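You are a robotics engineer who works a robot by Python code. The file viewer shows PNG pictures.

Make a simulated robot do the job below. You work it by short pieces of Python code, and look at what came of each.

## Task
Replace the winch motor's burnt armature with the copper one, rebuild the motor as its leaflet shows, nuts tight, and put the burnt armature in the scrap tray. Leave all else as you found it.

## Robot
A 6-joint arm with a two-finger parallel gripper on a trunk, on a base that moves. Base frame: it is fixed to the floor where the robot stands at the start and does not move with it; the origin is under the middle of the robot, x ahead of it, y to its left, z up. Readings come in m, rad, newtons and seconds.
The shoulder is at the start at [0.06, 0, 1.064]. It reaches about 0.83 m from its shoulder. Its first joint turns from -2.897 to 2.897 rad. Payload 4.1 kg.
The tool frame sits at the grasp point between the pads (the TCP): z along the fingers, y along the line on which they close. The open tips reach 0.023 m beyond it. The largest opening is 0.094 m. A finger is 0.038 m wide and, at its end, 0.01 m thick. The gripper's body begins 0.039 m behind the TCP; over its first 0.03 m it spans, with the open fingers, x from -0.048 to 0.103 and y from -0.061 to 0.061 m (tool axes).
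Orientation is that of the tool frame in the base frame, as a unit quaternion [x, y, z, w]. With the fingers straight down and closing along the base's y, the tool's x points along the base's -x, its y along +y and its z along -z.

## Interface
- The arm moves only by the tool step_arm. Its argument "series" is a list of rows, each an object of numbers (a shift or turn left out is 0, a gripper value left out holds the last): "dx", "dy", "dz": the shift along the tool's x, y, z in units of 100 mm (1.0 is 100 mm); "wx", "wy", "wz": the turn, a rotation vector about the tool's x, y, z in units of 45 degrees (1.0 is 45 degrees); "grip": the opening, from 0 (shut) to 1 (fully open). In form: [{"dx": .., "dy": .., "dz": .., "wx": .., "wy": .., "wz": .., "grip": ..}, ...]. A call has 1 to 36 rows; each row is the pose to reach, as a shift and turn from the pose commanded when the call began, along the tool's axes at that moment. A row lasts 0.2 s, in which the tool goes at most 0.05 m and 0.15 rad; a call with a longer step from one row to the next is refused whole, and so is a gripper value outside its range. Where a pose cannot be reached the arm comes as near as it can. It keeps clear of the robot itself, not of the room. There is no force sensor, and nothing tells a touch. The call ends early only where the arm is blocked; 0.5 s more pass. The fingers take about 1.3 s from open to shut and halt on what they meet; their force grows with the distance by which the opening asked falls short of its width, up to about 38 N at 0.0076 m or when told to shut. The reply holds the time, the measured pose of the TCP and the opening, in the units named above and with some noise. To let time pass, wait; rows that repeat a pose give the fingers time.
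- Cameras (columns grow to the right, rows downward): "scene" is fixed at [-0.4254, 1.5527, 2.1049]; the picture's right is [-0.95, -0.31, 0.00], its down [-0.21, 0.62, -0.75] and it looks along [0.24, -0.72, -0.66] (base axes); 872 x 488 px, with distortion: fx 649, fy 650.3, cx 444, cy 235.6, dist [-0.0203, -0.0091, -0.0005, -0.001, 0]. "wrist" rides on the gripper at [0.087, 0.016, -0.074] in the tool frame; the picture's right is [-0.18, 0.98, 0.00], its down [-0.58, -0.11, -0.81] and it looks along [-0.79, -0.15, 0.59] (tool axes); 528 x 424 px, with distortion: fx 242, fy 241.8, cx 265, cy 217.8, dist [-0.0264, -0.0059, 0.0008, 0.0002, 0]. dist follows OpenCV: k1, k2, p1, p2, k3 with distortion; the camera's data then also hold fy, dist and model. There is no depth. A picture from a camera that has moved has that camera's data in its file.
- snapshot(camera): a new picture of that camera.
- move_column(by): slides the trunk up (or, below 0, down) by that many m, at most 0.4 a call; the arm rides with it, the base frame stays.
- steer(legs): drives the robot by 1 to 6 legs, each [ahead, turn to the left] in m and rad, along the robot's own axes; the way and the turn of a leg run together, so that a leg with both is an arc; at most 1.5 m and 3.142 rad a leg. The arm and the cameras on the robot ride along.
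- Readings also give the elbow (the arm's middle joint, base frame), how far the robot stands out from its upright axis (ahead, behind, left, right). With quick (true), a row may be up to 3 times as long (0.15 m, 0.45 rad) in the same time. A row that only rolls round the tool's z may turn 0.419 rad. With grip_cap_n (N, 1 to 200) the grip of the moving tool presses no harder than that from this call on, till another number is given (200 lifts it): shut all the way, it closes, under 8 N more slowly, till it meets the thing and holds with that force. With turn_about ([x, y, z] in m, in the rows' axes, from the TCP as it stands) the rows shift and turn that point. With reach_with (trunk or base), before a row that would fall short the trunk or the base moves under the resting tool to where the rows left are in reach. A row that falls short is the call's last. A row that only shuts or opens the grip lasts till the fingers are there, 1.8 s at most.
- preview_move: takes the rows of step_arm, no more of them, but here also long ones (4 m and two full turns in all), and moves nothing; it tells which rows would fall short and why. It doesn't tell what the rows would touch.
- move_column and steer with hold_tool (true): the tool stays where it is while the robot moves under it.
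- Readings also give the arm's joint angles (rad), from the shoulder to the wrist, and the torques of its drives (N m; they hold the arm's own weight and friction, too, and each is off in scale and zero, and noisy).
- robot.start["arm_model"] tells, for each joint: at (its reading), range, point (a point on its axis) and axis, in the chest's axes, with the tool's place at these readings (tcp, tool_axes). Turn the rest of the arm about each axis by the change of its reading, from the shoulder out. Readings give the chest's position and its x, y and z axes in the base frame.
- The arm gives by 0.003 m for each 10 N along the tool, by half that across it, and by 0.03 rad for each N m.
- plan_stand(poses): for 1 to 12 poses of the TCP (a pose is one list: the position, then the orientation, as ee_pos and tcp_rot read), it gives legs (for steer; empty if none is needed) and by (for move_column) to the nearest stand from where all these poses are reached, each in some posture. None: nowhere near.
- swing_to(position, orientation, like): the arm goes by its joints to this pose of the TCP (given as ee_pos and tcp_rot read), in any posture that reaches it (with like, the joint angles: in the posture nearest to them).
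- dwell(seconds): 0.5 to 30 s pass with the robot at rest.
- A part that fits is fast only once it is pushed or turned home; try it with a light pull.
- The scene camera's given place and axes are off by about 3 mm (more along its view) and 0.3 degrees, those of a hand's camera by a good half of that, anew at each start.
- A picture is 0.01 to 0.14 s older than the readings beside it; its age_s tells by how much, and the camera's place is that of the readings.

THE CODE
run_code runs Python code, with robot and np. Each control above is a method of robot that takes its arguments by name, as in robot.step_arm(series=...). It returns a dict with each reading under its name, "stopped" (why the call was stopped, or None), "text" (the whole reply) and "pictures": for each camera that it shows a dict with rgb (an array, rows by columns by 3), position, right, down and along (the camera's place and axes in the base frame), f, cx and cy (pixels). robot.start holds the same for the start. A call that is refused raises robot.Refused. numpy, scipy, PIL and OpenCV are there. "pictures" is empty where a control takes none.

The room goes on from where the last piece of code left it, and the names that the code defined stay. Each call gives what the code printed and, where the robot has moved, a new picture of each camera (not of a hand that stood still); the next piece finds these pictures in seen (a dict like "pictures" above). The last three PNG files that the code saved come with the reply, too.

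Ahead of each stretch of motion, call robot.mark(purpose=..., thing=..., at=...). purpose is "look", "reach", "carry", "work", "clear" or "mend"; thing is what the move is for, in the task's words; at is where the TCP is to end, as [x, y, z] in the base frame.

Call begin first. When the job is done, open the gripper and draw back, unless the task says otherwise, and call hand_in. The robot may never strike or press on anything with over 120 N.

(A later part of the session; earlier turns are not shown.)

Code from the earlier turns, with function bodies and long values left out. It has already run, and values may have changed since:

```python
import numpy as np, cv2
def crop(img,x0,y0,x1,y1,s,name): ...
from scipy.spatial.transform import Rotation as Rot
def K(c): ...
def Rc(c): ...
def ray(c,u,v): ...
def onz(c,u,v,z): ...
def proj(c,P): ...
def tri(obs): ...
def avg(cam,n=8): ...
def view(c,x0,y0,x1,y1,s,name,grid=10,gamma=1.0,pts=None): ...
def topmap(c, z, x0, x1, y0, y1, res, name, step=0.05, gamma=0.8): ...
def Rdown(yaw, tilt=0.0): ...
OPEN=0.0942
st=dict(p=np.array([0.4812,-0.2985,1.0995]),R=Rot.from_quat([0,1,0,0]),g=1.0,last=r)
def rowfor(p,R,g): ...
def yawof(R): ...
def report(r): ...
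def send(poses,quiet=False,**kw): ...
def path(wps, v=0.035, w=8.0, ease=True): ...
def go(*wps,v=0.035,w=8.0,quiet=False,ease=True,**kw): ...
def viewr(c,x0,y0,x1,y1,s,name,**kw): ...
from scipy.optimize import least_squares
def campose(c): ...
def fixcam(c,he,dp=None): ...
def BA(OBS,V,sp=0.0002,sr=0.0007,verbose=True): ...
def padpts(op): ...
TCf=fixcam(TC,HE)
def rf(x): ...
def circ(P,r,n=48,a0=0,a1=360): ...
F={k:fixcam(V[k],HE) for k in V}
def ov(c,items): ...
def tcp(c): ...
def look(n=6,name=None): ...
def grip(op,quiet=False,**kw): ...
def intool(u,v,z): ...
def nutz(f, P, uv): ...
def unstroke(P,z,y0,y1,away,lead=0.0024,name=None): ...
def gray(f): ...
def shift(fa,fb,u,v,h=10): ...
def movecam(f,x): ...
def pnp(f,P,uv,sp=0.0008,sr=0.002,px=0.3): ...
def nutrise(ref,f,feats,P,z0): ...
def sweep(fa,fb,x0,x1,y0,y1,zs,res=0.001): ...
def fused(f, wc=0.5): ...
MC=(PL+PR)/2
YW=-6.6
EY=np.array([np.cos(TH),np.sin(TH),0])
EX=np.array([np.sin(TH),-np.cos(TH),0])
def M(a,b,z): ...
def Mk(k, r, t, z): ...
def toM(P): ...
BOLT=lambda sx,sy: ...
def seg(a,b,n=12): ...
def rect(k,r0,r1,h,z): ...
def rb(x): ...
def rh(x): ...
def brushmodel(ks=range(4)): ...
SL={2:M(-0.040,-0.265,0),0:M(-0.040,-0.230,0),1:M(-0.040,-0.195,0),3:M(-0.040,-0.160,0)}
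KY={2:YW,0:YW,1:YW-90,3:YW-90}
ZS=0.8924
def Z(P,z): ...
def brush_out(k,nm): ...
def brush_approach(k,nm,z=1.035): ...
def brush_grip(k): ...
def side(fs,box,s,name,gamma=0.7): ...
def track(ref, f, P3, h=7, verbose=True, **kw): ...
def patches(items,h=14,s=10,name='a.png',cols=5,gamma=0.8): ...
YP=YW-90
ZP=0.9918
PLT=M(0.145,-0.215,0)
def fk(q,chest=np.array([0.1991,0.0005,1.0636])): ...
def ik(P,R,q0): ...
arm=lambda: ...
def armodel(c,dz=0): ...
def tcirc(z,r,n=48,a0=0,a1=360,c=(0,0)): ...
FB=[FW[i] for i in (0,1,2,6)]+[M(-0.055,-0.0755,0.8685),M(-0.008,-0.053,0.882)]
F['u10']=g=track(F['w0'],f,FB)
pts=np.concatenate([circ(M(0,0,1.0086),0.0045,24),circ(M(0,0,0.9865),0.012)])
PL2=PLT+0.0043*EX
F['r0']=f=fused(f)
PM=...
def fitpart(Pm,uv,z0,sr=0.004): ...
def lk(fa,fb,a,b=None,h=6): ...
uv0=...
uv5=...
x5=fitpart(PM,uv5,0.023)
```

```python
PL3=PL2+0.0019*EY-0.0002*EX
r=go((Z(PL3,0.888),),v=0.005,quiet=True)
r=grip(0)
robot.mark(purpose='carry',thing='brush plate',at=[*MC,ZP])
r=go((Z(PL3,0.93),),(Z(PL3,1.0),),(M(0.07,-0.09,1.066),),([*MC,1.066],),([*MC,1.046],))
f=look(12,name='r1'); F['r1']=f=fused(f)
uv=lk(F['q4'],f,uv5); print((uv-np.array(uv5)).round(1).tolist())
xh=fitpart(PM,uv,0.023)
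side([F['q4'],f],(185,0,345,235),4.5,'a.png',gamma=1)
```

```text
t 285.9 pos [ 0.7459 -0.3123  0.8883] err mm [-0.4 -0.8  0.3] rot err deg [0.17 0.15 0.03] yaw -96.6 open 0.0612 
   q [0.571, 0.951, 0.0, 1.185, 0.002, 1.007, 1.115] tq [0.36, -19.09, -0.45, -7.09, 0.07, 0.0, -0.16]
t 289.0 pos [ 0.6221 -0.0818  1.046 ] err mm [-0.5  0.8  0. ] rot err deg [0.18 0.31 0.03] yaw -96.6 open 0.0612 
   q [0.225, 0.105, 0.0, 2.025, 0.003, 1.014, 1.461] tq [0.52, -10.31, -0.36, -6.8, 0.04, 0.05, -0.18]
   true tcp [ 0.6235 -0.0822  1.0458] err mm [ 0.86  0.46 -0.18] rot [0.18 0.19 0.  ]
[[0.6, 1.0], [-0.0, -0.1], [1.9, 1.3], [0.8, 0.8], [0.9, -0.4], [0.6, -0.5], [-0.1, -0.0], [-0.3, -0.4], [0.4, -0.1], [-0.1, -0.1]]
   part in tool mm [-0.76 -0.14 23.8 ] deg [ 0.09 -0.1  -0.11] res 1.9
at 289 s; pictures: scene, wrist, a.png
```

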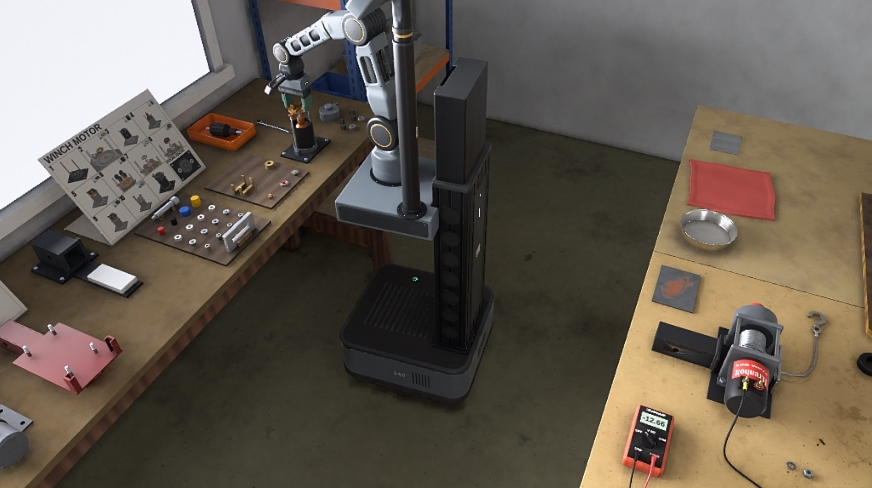

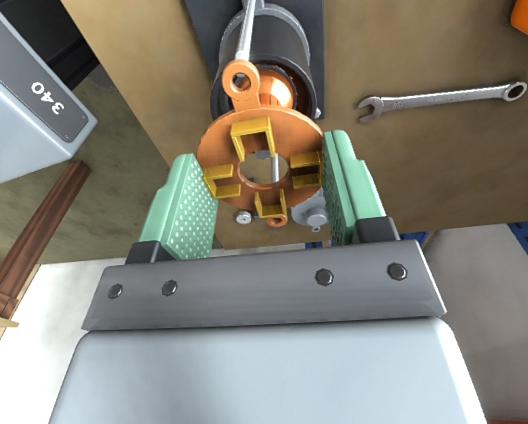

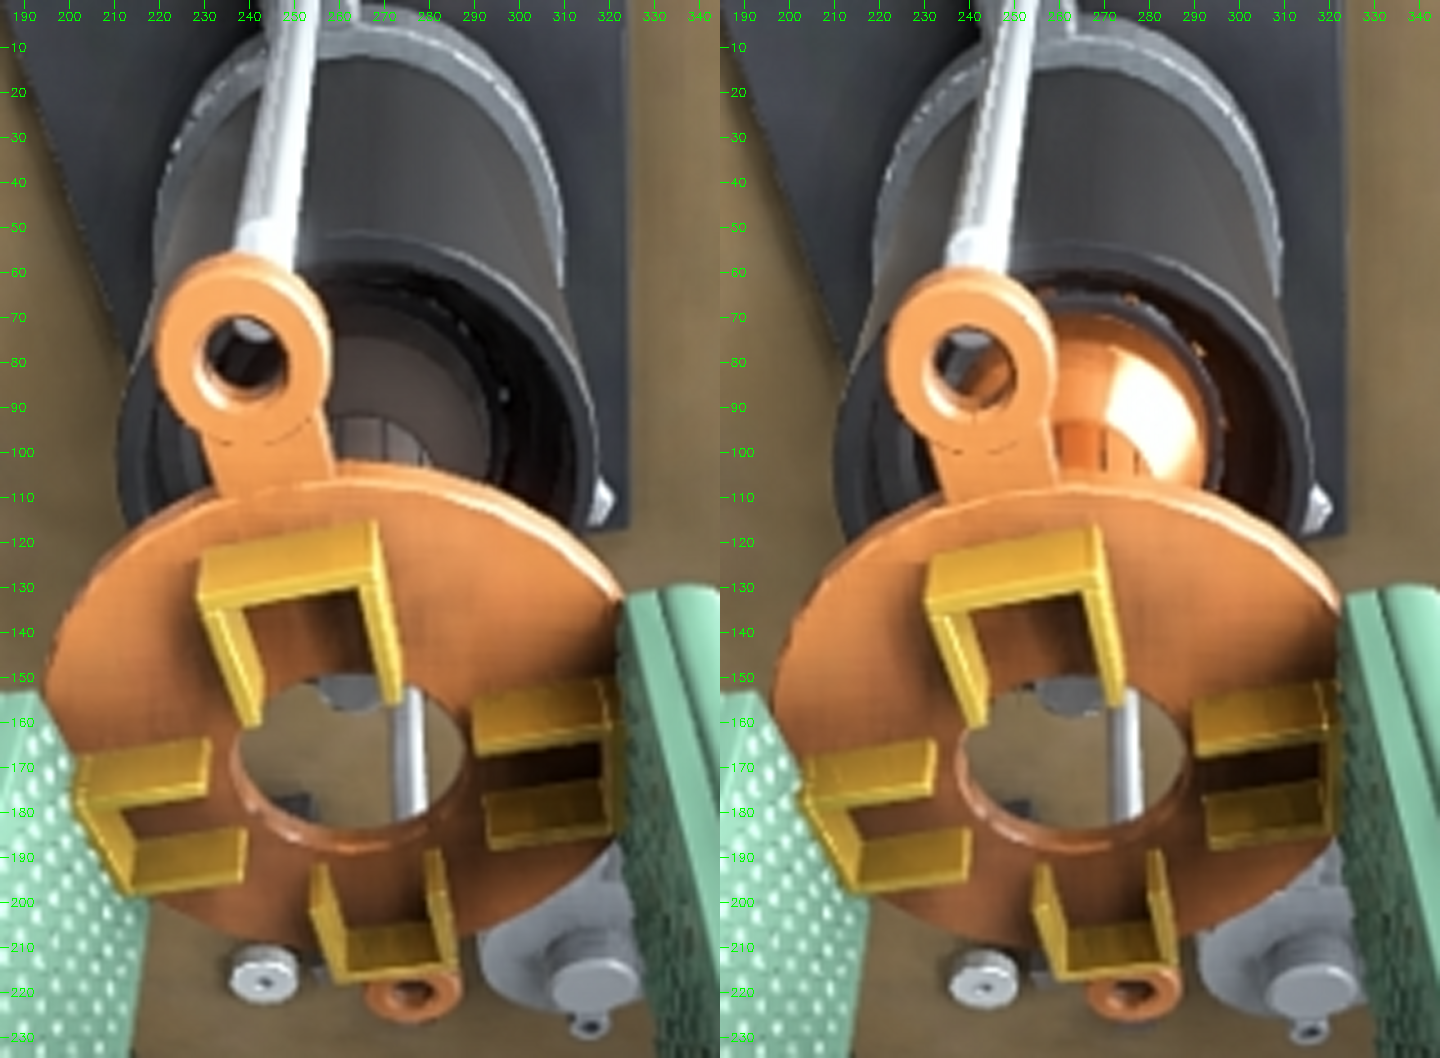

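```python
uvr=[(239.7,81.7),(276,220.5),(230,134.2),(269.5,127.8),(202,177),(213.6,198.7),(322.8,159.7),(322.7,183.8),(259.2,217.8),(286,214.6)]
xh=fitpart(PM,uvr,0.023)
def relreg(ref,f,feats,h=6):
    P3=[onz(ref,u,v,z) for u,v,z in feats]; return track(ref,f,P3,h=h)
q4=F['q4']
# register q2 by the studs and shaft, then chain to q3, q4 and now
q2=pnp(F['q2'],[M(0,.047,1.0125),M(0,0,1.0086),M(0,0.047,0.9685),Mk(2,.0307,-.0083,.9767),Mk(1,.0307,-.0083,.9767),M(0,-.047,0.9685)],[(227.7,158.3),(262.8,233),(238.3,79.3),(200.8,177),(268.5,127),(275.8,220.5)]); print(toM(q2['tcp'])*1000,q2['res'].round(1).tolist())
ft=[(316,112,.872),(262,7,.882),(300,30,.882),(243,217,.873),(316,219,.905),(370,108,.865),(515,90,.867),(243,52,1.0),(222,35,.882),(275,55,.964)]
g4=movecam(q4,np.r_[Z(MC,1.0463)-q4['tcp'],0,0,0])
g=relreg(g4,F['r1'],ft)
def partworld(g,x,Pm): return g['tcp']+g['R'].apply(Rot.from_rotvec(x[3:]).apply(Pm)+x[:3])
print('q4 ears',[(toM(p)*1000).round(2) for p in partworld(g4,x5,PM[:2])])
print('now ears',[(toM(p)*1000).round(2) for p in partworld(g,xh,PM[:2])])
print('q2 ears',[(toM(p)*1000).round(2) for p in partworld(q2,x5,PM[:2])])
view(g,215,40,275,105,14,'a.png',pts=proj(g,np.concatenate([circ(M(0,.047,1.0125),0.0025,24),circ(M(0,.047,1.0005),0.003,24)])),grid=5)
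```

```text
part in tool mm [-0.96 -0.15 23.84] deg [ 0.08 -0.12 -0.14] res 1.1
[  0.0148  -0.9899 990.2524] [[0.3, -1.5], [-0.6, 1.8], [0.5, 0.7], [-1.3, 1.1], [-0.4, -0.7], [0.2, -0.2]]
   reg tcp(M) mm [   0.77    0.47 1046.07] cmd [   0.    0. 1046.] rot [0.07 0.23 0.04] res [0.3 0.1 0.1 0.2 0.2 0.1 0.  0.3 1.2 1.2]
q4 ears [array([  -0.55,   47.3 , 1023.41]), array([   0.03,  -46.69, 1023.97])]
now ears [array([   0.37,   46.53, 1022.17]), array([   0.67,  -47.47, 1022.29])]
q2 ears [array([ -0.44,  46.21, 967.16]), array([ -0.08, -47.78, 968.13])]
at 289 s; pictures: a.png
```

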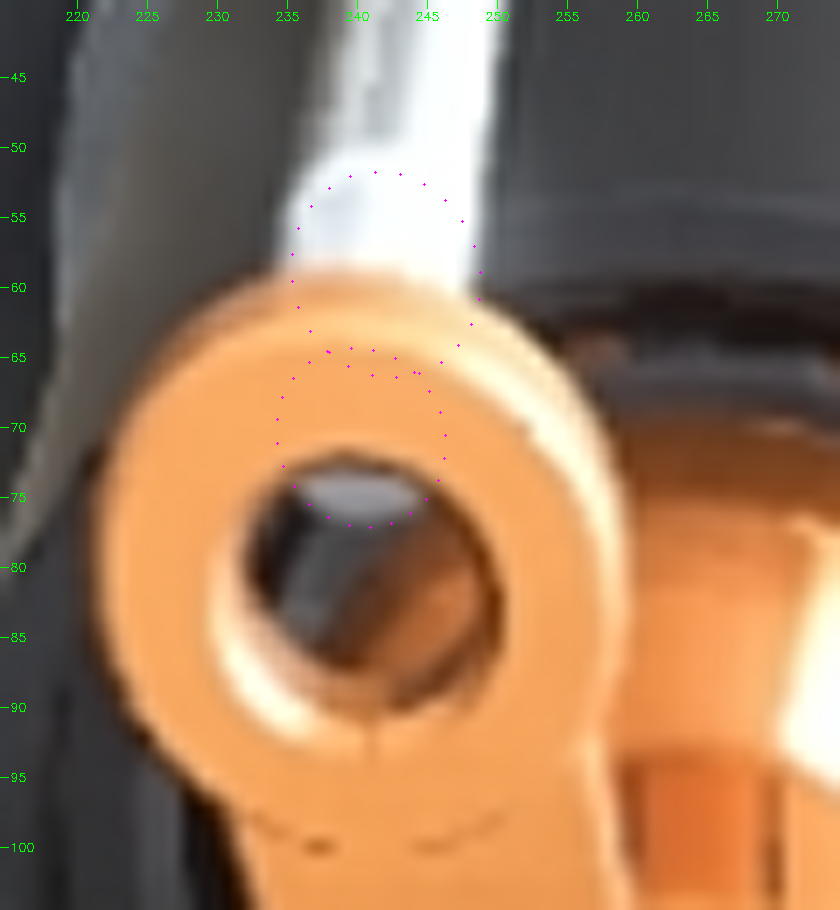

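```python
PT0=M(-0.0006,0.0004,0)
r=go((Z(PT0,1.043),),(Z(PT0,1.030),),v=0.003)
f=look(12,name='r2')
view(f,185,35,345,235,5,'a.png')
```

```text
t 290.7 pos [ 0.6236 -0.082   1.0297] err mm [ 1.5  0.2 -0.3] rot err deg [0.18 0.31 0.03] yaw -96.6 open 0.0612 
   q [0.223, 0.127, 0.0, 2.051, 0.002, 0.967, 1.463] tq [0.56, -9.66, -0.58, -6.88, -0.03, -0.07, -0.18]
   true tcp [ 0.6227 -0.0816  1.0313] err mm [0.59 0.56 1.26] rot [0.12 0.32 0.11]
at 291 s; pictures: scene, wrist, a.png
```

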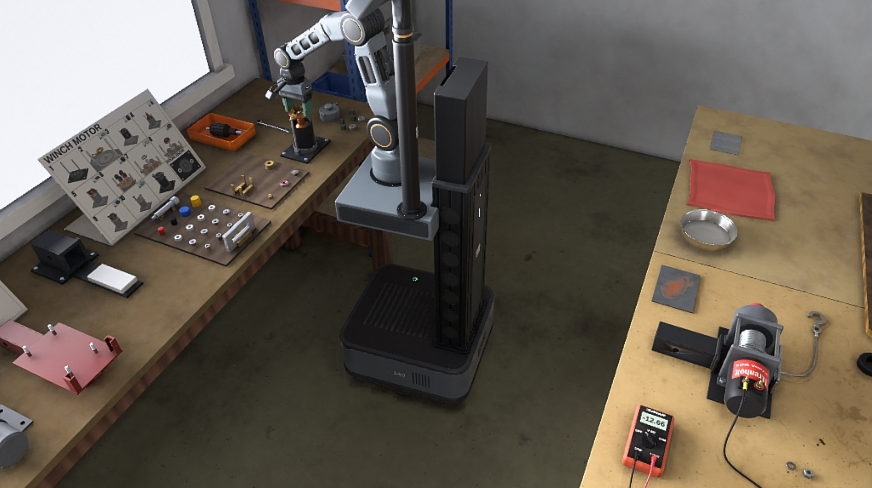

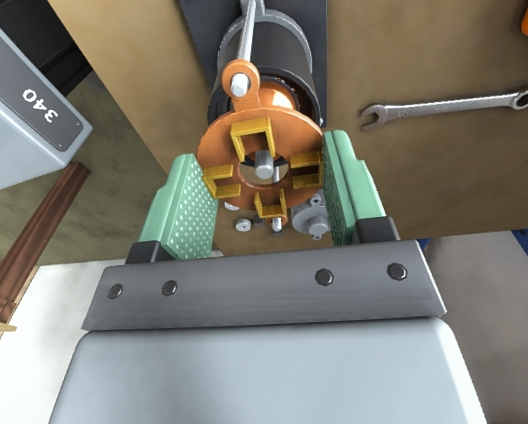

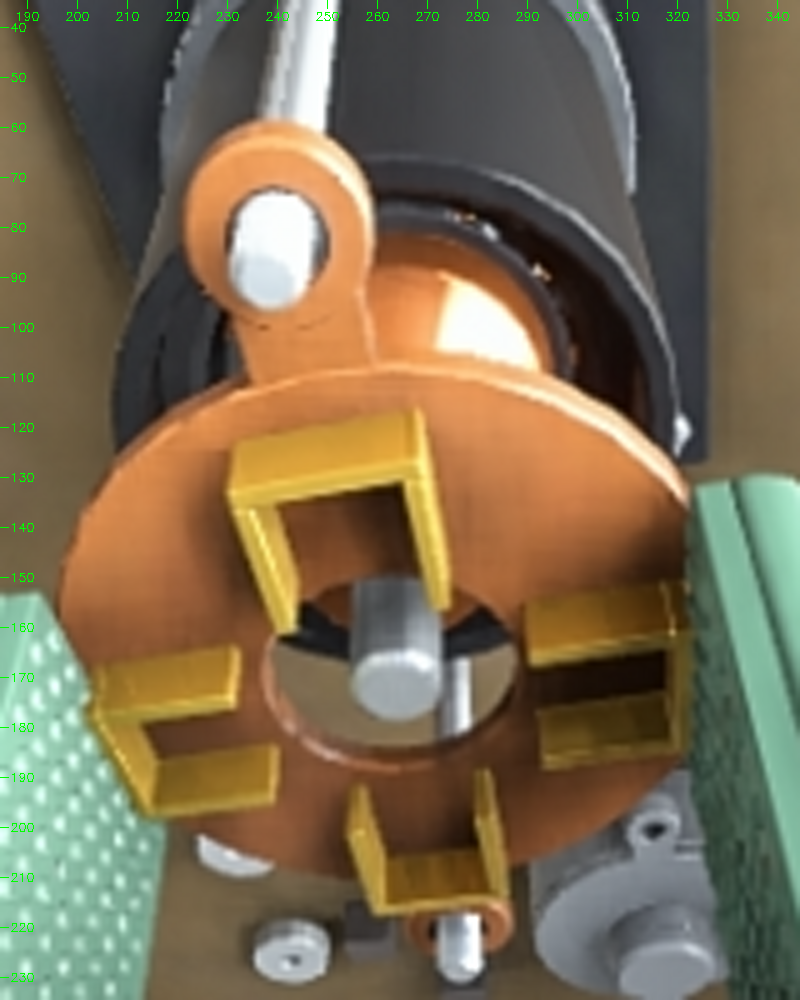

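```python
r=go((Z(PT0,0.997),),v=0.005)
robot.mark(purpose='work',thing='brush plate',at=list(Z(PT0,0.992)))
r=go((Z(PT0,0.9875),),v=0.0025)
f=look(12,name='r3')
side([F['q2'],f],(185,35,345,245),4.5,'a.png',gamma=1)
ft2=[(227.7,158.3,1.0125),(300,35,.882),(230,222,.873),(316,226,.905),(385,137,.865),(245,15,.882),(186,8,.872)]
g=relreg(q2,f,ft2); F['r3']=g
print('ears',[(toM(p)*1000).round(2) for p in partworld(g,xh,PM[:2])], (lk(F['r2'],f,uvr)-np.array(uvr)).round(1).tolist())
```

```text
t 292.7 pos [ 0.6221 -0.0809  0.9987] err mm [0.  1.3 1.7] rot err deg [ 0.08 -0.09  0.11] yaw -96.5 open 0.0612 
   q [0.223, 0.18, 0.0, 2.094, 0.003, 0.866, 1.457] tq [1.95, -9.2, -0.56, -5.89, -0.55, 0.23, -0.07]
t 294.0 pos [ 0.6238 -0.0817  0.993 ] err mm [1.7 0.5 5.5] rot err deg [0.17 0.15 0.28] yaw -96.3 open 0.0612 
   q [0.223, 0.194, 0.0, 2.094, 0.003, 0.855, 1.457] tq [1.92, -4.79, -0.58, -2.98, -0.61, -0.07, -0.08]
   true tcp [ 0.6227 -0.0819  0.9919] err mm [0.61 0.22 4.42] rot [0.19 0.21 0.16]
   reg tcp(M) mm [  0.34   0.11 992.  ] cmd [ -0.6   0.4 987.5] rot [-0.12  0.26  0.14] res [0.1 0.3 0.1 0.1 0.1 1.1 0.4]
ears [array([ -0.14,  46.09, 967.95]), array([  0.32, -47.91, 968.38])] [[0.6, 8.9], [0.6, 15.1], [-11.9, 16.6], [-0.1, 0.1], [-0.5, 0.2], [-0.3, 0.1], [0.2, 0.2], [0.5, -0.4], [-7.1, 5.5], [0.1, 0.4]]
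at 294 s; pictures: scene, wrist, a.png
```

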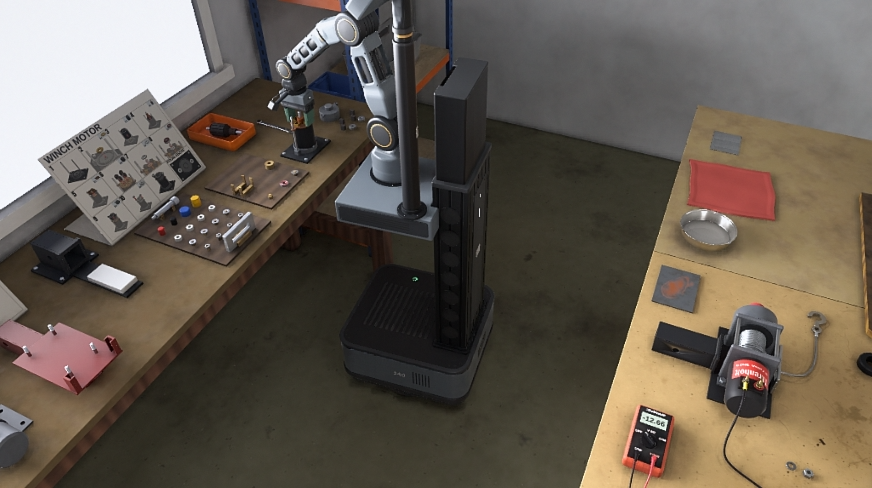

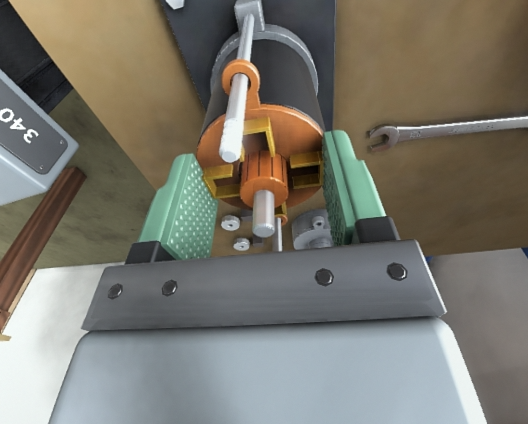

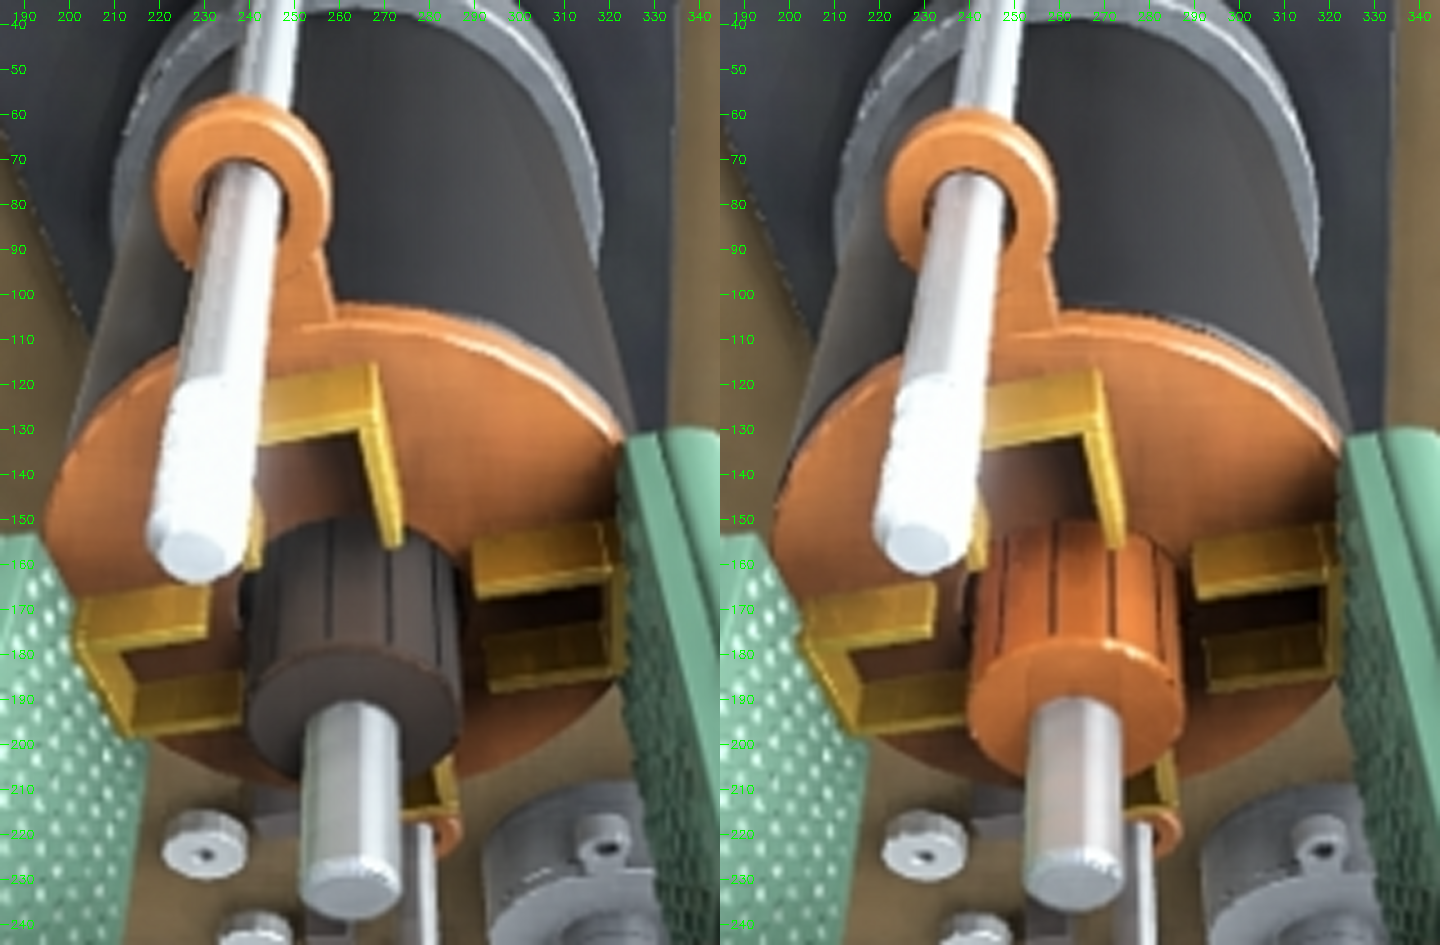

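```python
r=go((M(0,0.0002,0.9948),),v=0.003)
f=look(12,name='r4'); g=relreg(q2,f,ft2); F['r4']=g
side([F['q2'],F['r3'],f],(250,85,335,150),5.5,'a.png',gamma=0.7)
```

```text
t 295.2 pos [ 0.6223 -0.0809  0.995 ] err mm [-0.4  1.5  0.2] rot err deg [0.09 0.08 0.28] yaw -96.3 open 0.0612 
   q [0.223, 0.187, 0.0, 2.094, 0.003, 0.862, 1.459] tq [1.17, -10.98, -0.34, -7.06, -0.39, -0.09, -0.03]
   true tcp [ 0.6225 -0.0824  0.9942] err mm [-0.12 -0.01 -0.62] rot [0.06 0.17 0.22]
   reg tcp(M) mm [  0.32   0.06 994.13] cmd [ -0.    0.2 994.8] rot [-0.15  0.23  0.16] res [0.1 0.4 0.2 0.1 0.  0.4 0.4]
at 295 s; pictures: scene, wrist, a.png
```

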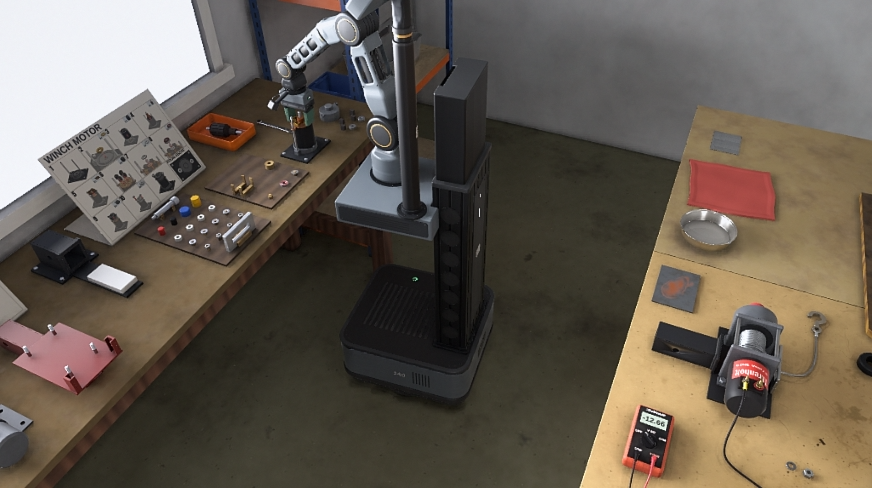

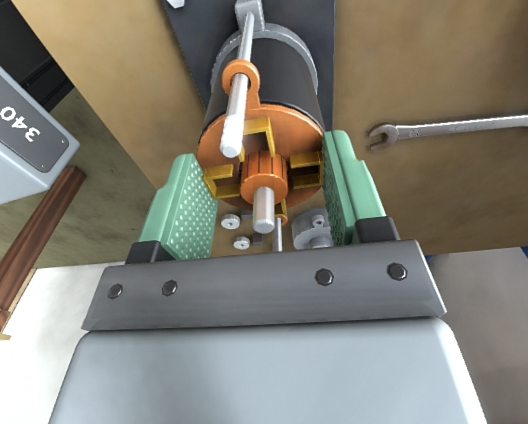

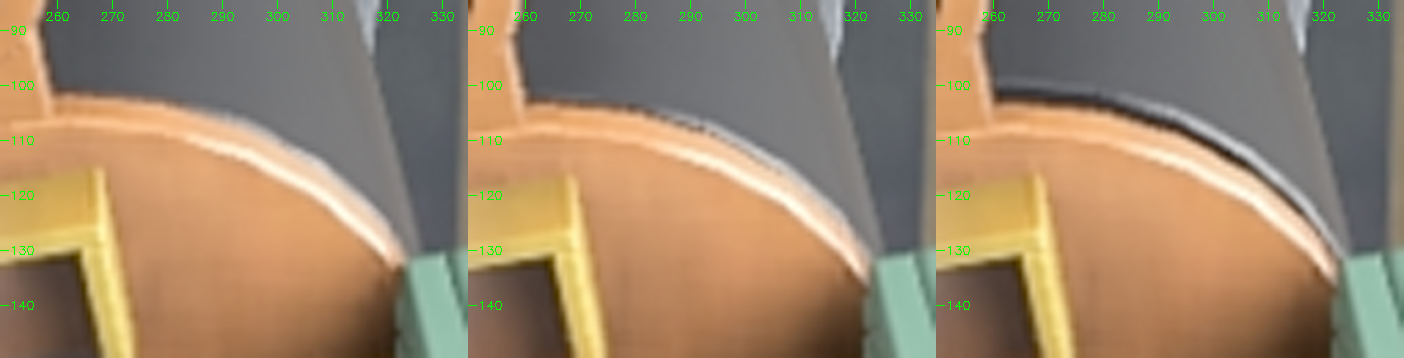

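```python
r=go((M(0.0001,0.0011,0.9945),),(M(0.0001,0.0011,0.9865),),v=0.003)
f=look(12,name='r5'); g=relreg(q2,f,ft2); F['r5']=g
side([F['q2'],F['r3'],f],(250,85,335,150),5.5,'a.png',gamma=0.7)
side([F['q2'],F['r3'],f],(190,50,275,160),5.5,'b.png',gamma=0.7)
```

```text
t 296.2 pos [ 0.6227 -0.0813  0.9926] err mm [-0.2  0.2  6.1] rot err deg [0.09 0.08 0.11] yaw -96.5 open 0.0612 
   q [0.223, 0.195, 0.0, 2.094, 0.003, 0.855, 1.459] tq [1.23, -4.2, -0.38, -3.32, -0.26, -0.73, -0.14]
   true tcp [ 0.6229 -0.0807  0.9932] err mm [0.06 0.8  6.74] rot [0.09 0.17 0.14]
   reg tcp(M) mm [  0.22   0.32 992.14] cmd [  0.1   1.1 986.5] rot [-0.15  0.23  0.05] res [0.1 0.4 0.1 0.1 0.1 0.7 0.5]
at 296 s; pictures: scene, wrist, a.png, b.png
```

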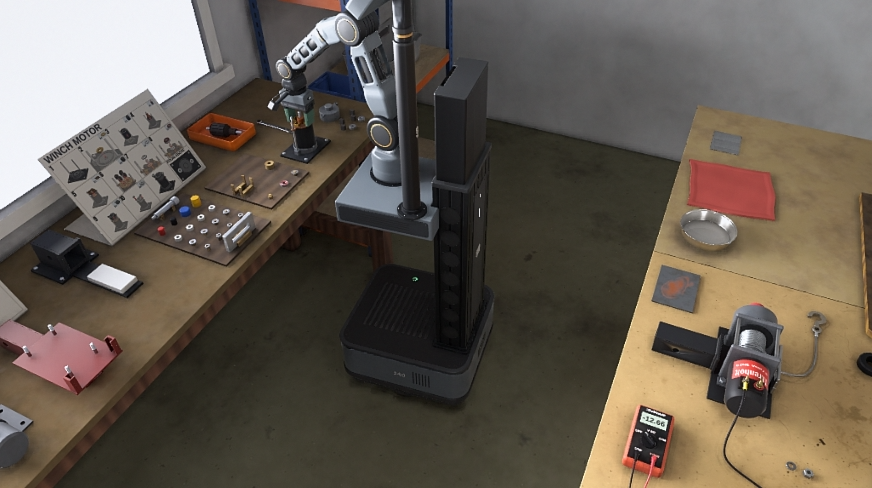

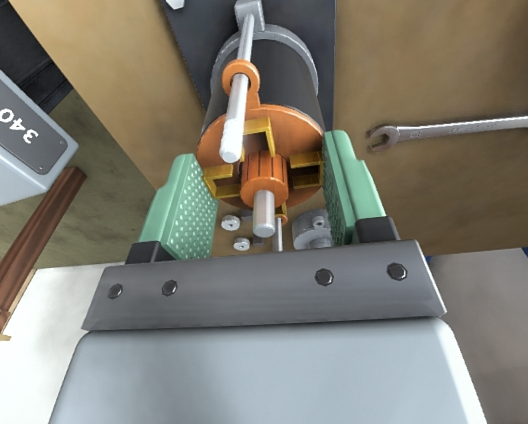

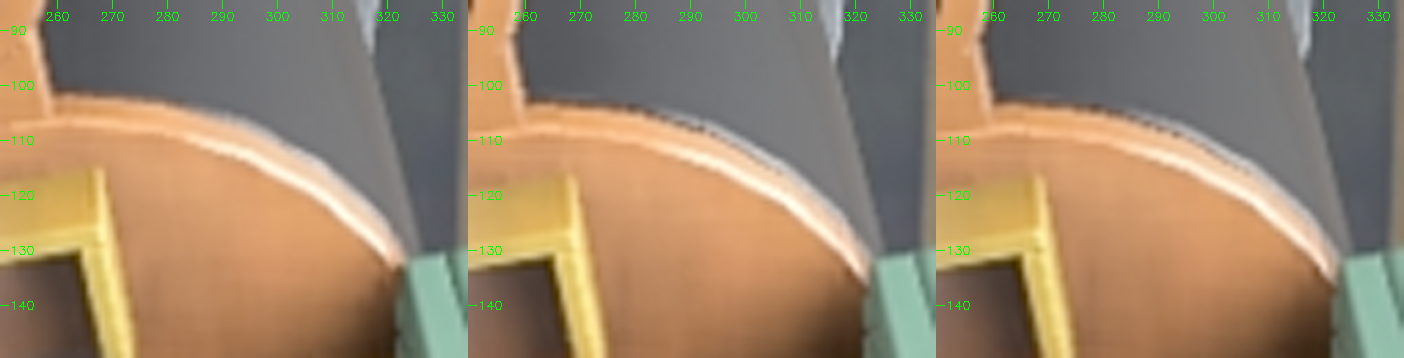

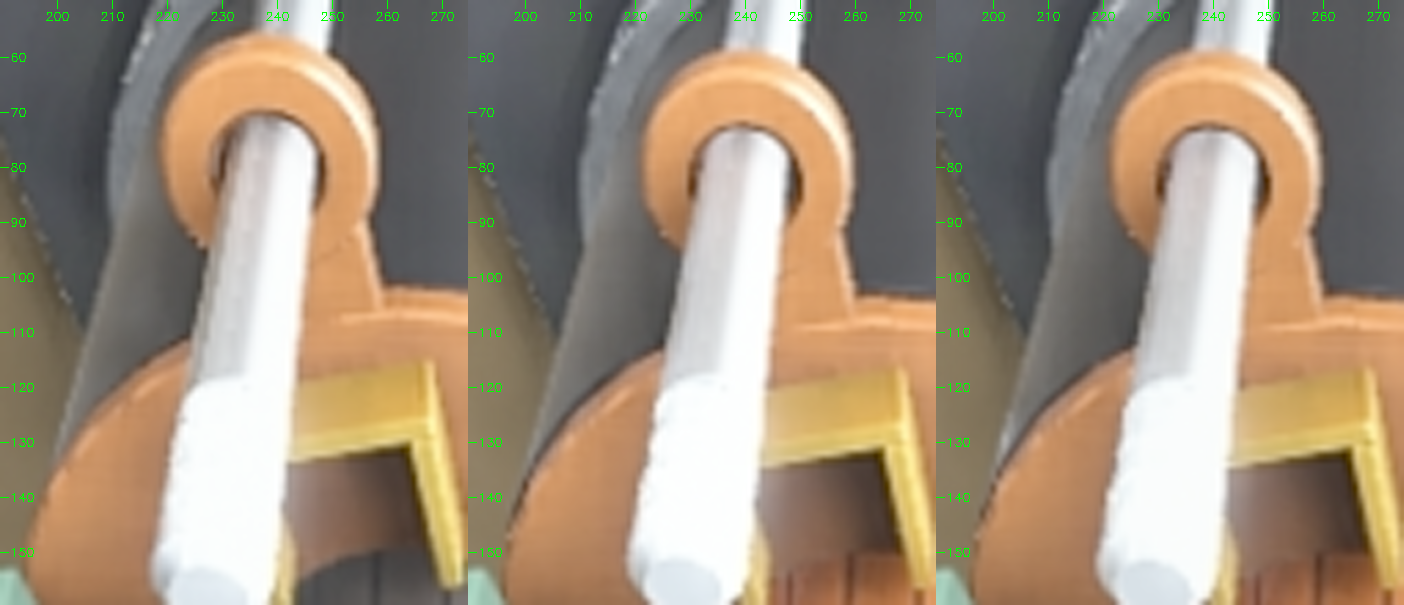

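```python
robot.mark(purpose='clear',thing='brush plate',at=[*MC,1.04])
P=M(0.0001,0.0011,0.9922)
r=send([(P,st['R'],st['g']),(P,st['R'],0.071/OPEN)],quiet=True)
f=look(12,name='r6'); g=relreg(q2,f,ft2); F['r6']=g
side([F['q1'],F['r5'],f],(250,85,335,150),5.5,'a.png',gamma=0.7)
side([F['q1'],f],(185,35,345,245),4.5,'b.png',gamma=1)
```

```text
true tcp [ 0.6238 -0.0826  0.9937] err mm [ 0.97 -1.02  1.46] rot [0.13 0.14 0.06]
   reg tcp(M) mm [  1.1   -0.34 991.85] cmd [  0.1   1.1 992.2] rot [-0.18  0.24  0.07] res [0.1 0.3 0.1 0.1 0.2 0.8 0.5]
at 297 s; pictures: scene, wrist, a.png, b.png
```

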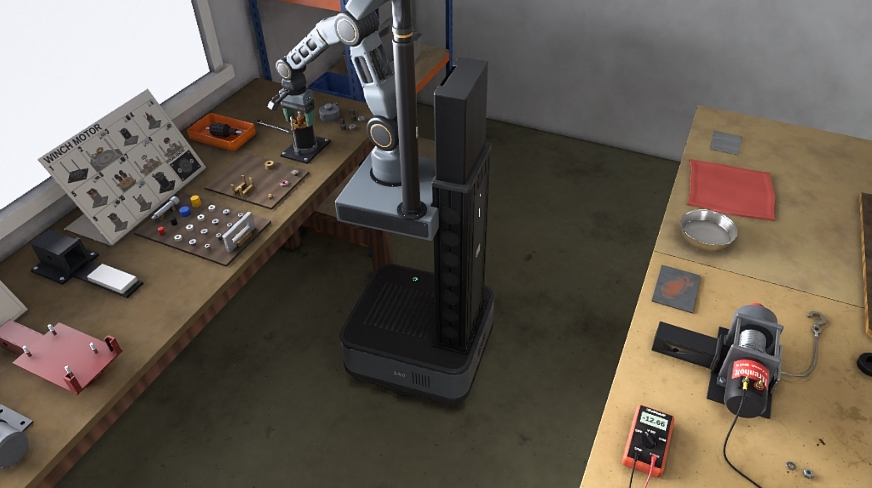

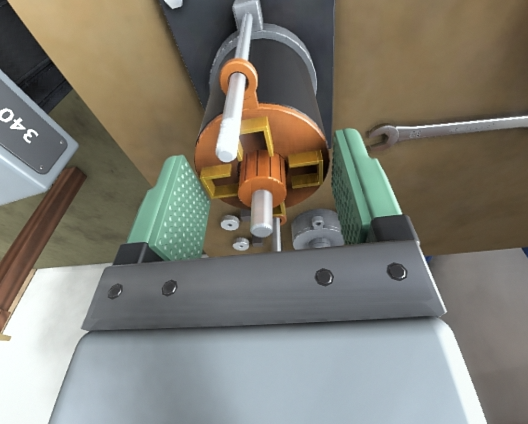

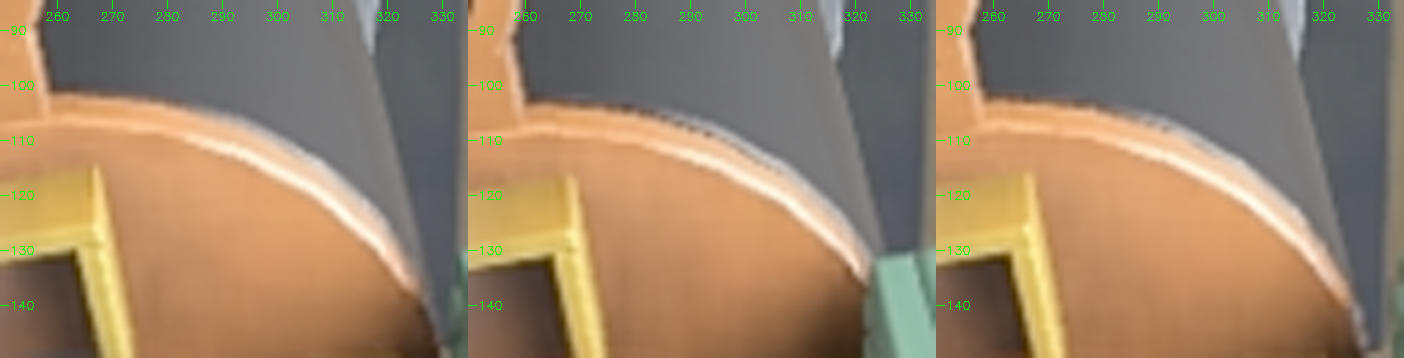

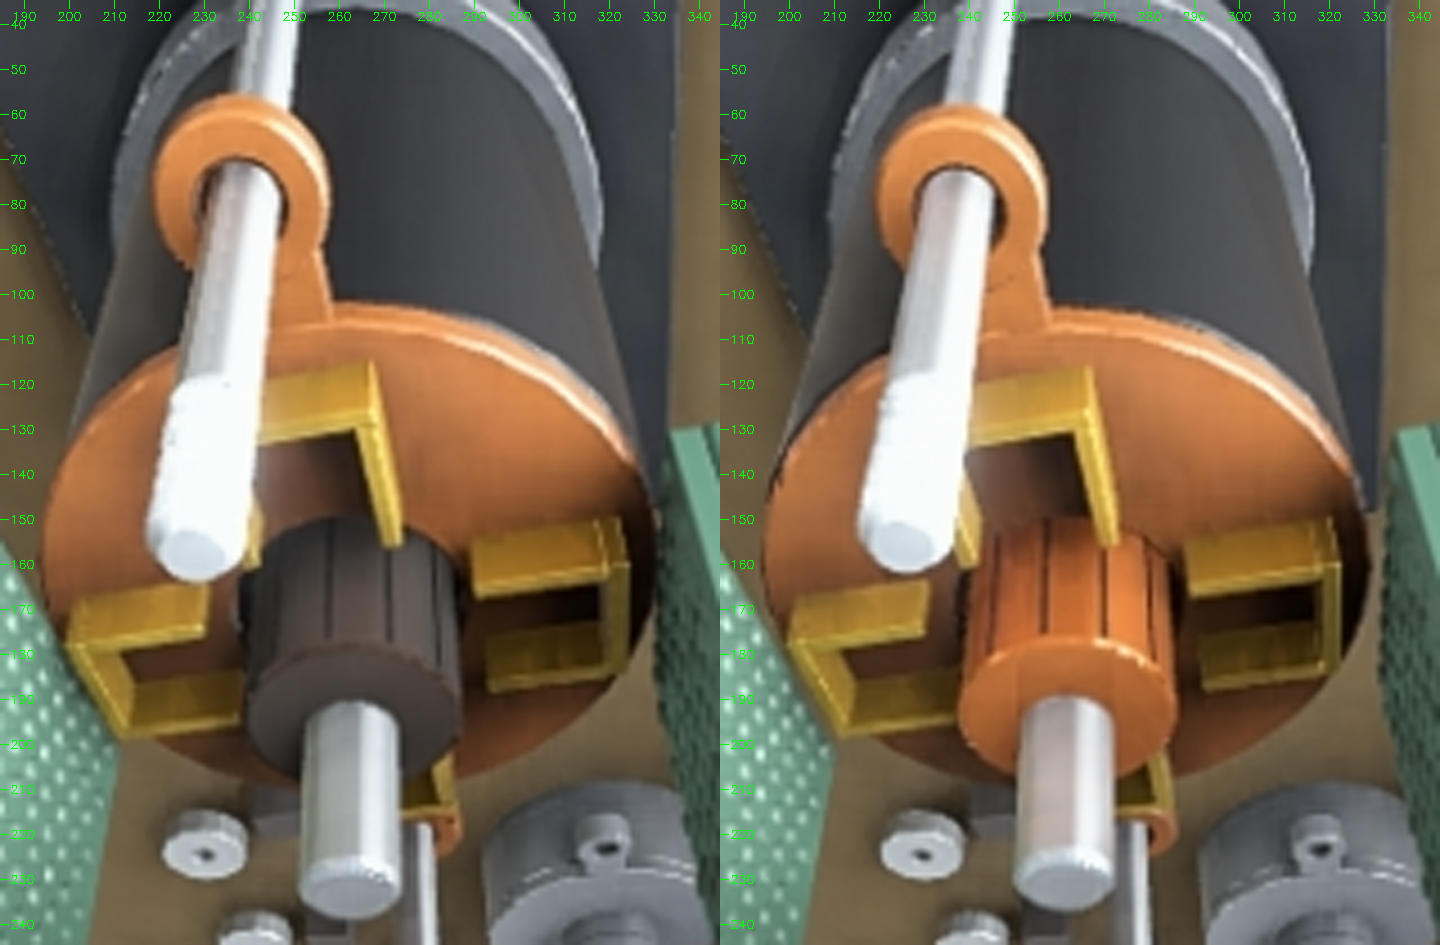

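```python
def brush_fetch(k,nm,first=False):
    S=SL[k]; P=st['p'].copy(); y0=st['yaw']
    robot.mark(purpose='reach',thing=nm,at=list(Z(S,ZS)))
    go((Z(P,1.045),y0),(Z(0.35*P+0.65*S,1.05),YW+0.3*(y0-YW),0,0.024),(Z(S,0.97),YW,0,0.021),(Z(S,0.912),YW),quiet=True)
    go((Z(S,ZS),),v=0.007)
    f=look(12,name='m%da'%k); F['m%da'%k]=f=fused(f); return f
BM=np.array([[7.5,-5.5,0],[7.5,5.5,0],[-7.5,-5.5,0],[-7.5,5.5,0],[7.5,-5.5,18],[7.5,5.5,18]])/1000
def boxpts(x):
    E=[(0,1),(0,2),(1,3),(2,3),(0,4),(1,5),(4,5)]
    P=Rot.from_rotvec(x[3:]).apply(BM)+x[:3]
    return np.concatenate([seg(P[i],P[j],9) for i,j in E])
f=brush_fetch(3,'right brush')
x=np.array([0.0128,0,f['tcp'][2]-0.878,0,0,0])
view(f,230,115,290,190,16,'a.png',gamma=0.55,grid=5,pts=proj(TCf,boxpts(x))); print(x)
```

```text
t 301.9 pos [ 0.5658 -0.237   0.8933] err mm [ 1.3 -0.   0.9] rot err deg [ 0.13  0.22 -0.17] yaw -6.8 open 0.0211 
   q [0.661, 0.454, 0.0, 2.096, 0.0, 0.593, -0.543] tq [0.22, -12.49, -0.47, -4.94, 0.03, -0.04, -0.17]
   true tcp [ 0.5649 -0.2373  0.893 ] err mm [ 0.42 -0.36  0.56] rot [ 0.06  0.01 -0.16]
[0.0128 0.     0.0148 0.     0.     0.    ]
at 302 s; pictures: scene, wrist, a.png
```

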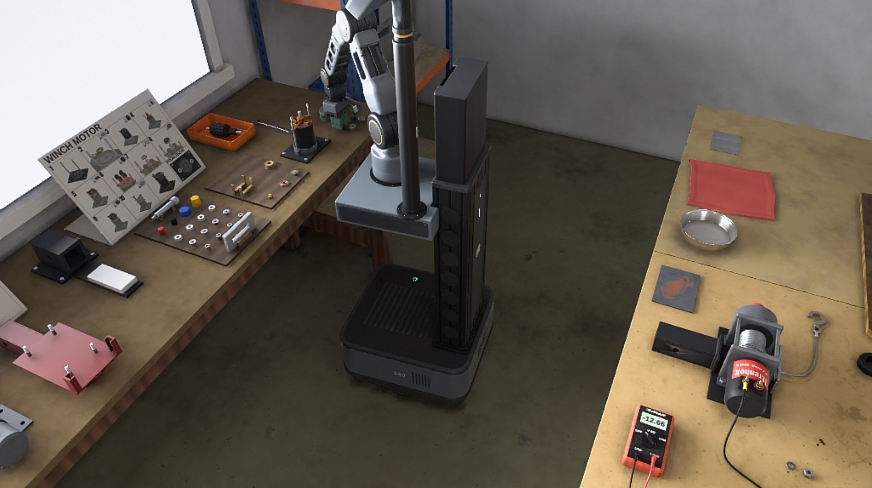

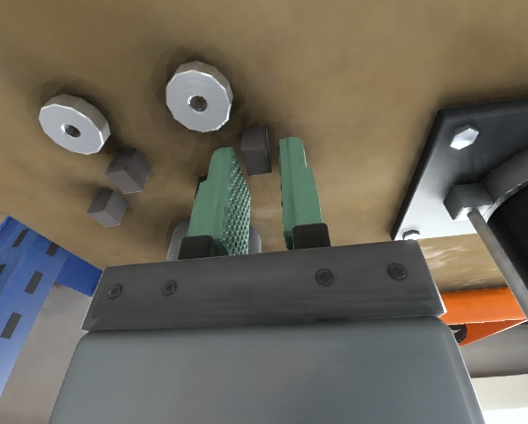

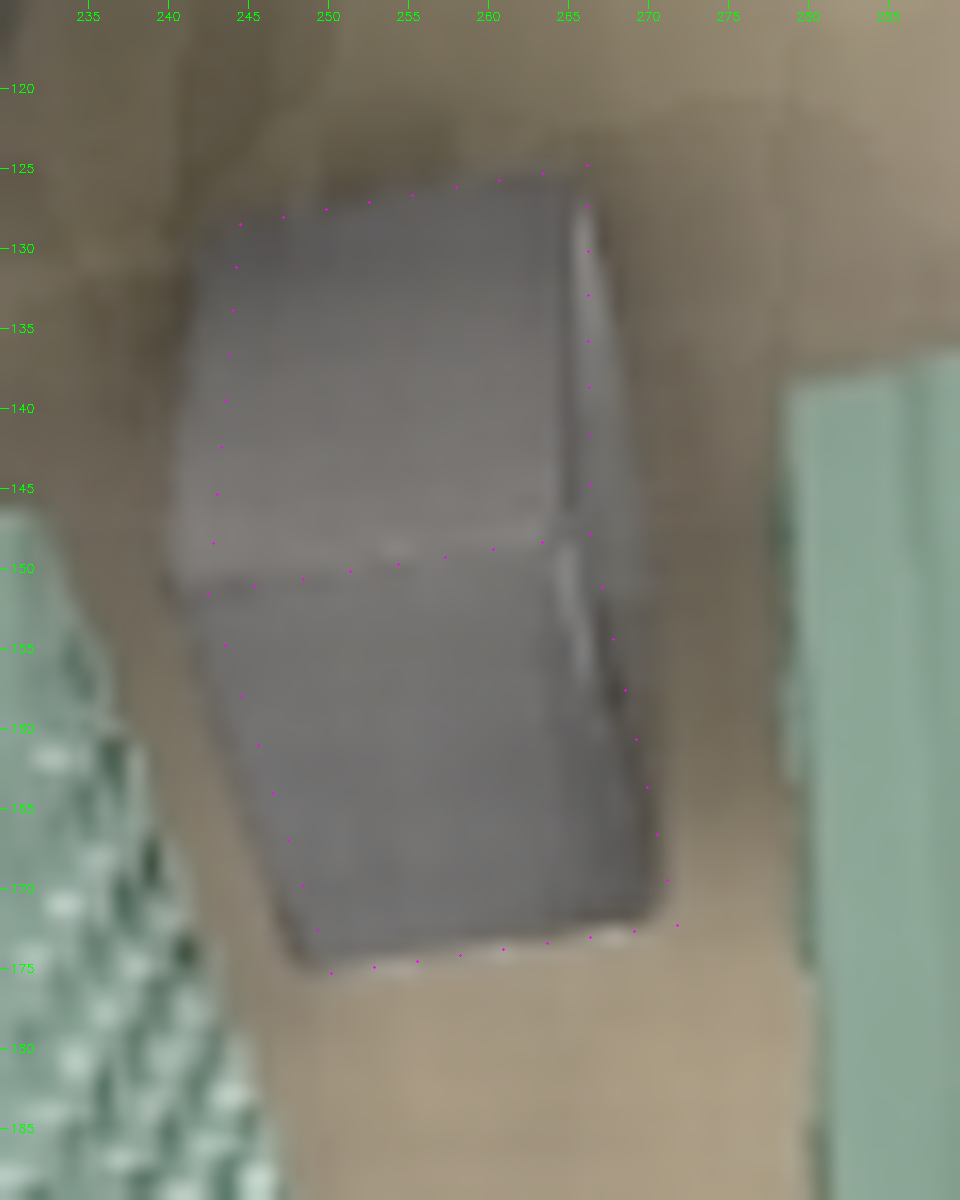

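```python
BX={3:np.array([0.0128,0,0.0148,0,0,0])}
def tcp_for(k,rc,t=0.,z=0.):
    # TCP that puts the held brush's middle at radius rc
    return Z(Mk(k,rc,t,0)-Rdown(KY[k]).apply([BX[k][0],0,0]),z)
def brush_carry(k,nm,z=1.0235):
    r=grip(0,quiet=True); assert 0.009<r['opening']<0.0125
    look(8,name='m%db'%k)
    S=st['p'].copy(); P=tcp_for(k,0.0212)
    robot.mark(purpose='carry',thing=nm,at=list(Z(P,1.0012)))
    go((Z(S,0.93),YW),(Z(S,1.01),YW+0.15*(KY[k]-YW)),(Z(0.55*P+0.45*S,1.066),YW+0.75*(KY[k]-YW)),(Z(P,1.062),KY[k]),(Z(P,1.045),KY[k]),quiet=True)
    go((Z(P,z),),v=0.008)
    f=look(12,name='m%dc'%k); F['m%dc'%k]=f=fused(f); return f
def holder(k,z=0.9767):
    c=[Mk(k,0.0155,-0.0083,z),Mk(k,0.0307,-0.0083,z),Mk(k,0.0307,0.0083,z),Mk(k,0.0155,0.0083,z)]
    return np.concatenate([seg(c[i],c[i+1],10) for i in range(3)])
def topmodel(): return np.concatenate([holder(k) for k in range(4)]+[circ(M(0,0,0.9864),0.012,40),circ(M(0,0,1.0086),0.0042,20),circ(M(0,0,0.9685),0.0358,90),circ(M(0,.047,1.0125),0.0022,12),circ(M(0,-.047,1.0125),0.0022,12)])
f=brush_carry(3,'right brush')
view(f,165,0,345,200,6,'a.png',gamma=0.8,pts=proj(f,topmodel()))
view(f,225,90,295,185,12,'b.png',gamma=0.6,grid=5,pts=np.concatenate([proj(f,topmodel()),proj(TCf,boxpts(BX[3]))]))
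```

```text
true tcp [ 0.5639 -0.2373  0.8925] err mm [-0.63 -0.38  0.13] rot [0.06 0.03 0.02]
t 307.6 pos [ 0.6177 -0.1161  1.0239] err mm [-1.   0.3  0.4] rot err deg [-0.25 -0.07 -0.21] yaw -96.8 open 0.011 
   q [0.312, 0.152, 0.0, 2.042, -0.003, 0.948, 1.379] tq [-0.21, -9.63, -0.33, -6.79, 0.03, -0.13, -0.11]
   true tcp [ 0.6177 -0.1164  1.0248] err mm [-1.06  0.05  1.29] rot [-0.24  0.09 -0.11]
at 308 s; pictures: scene, wrist, a.png, b.png
```

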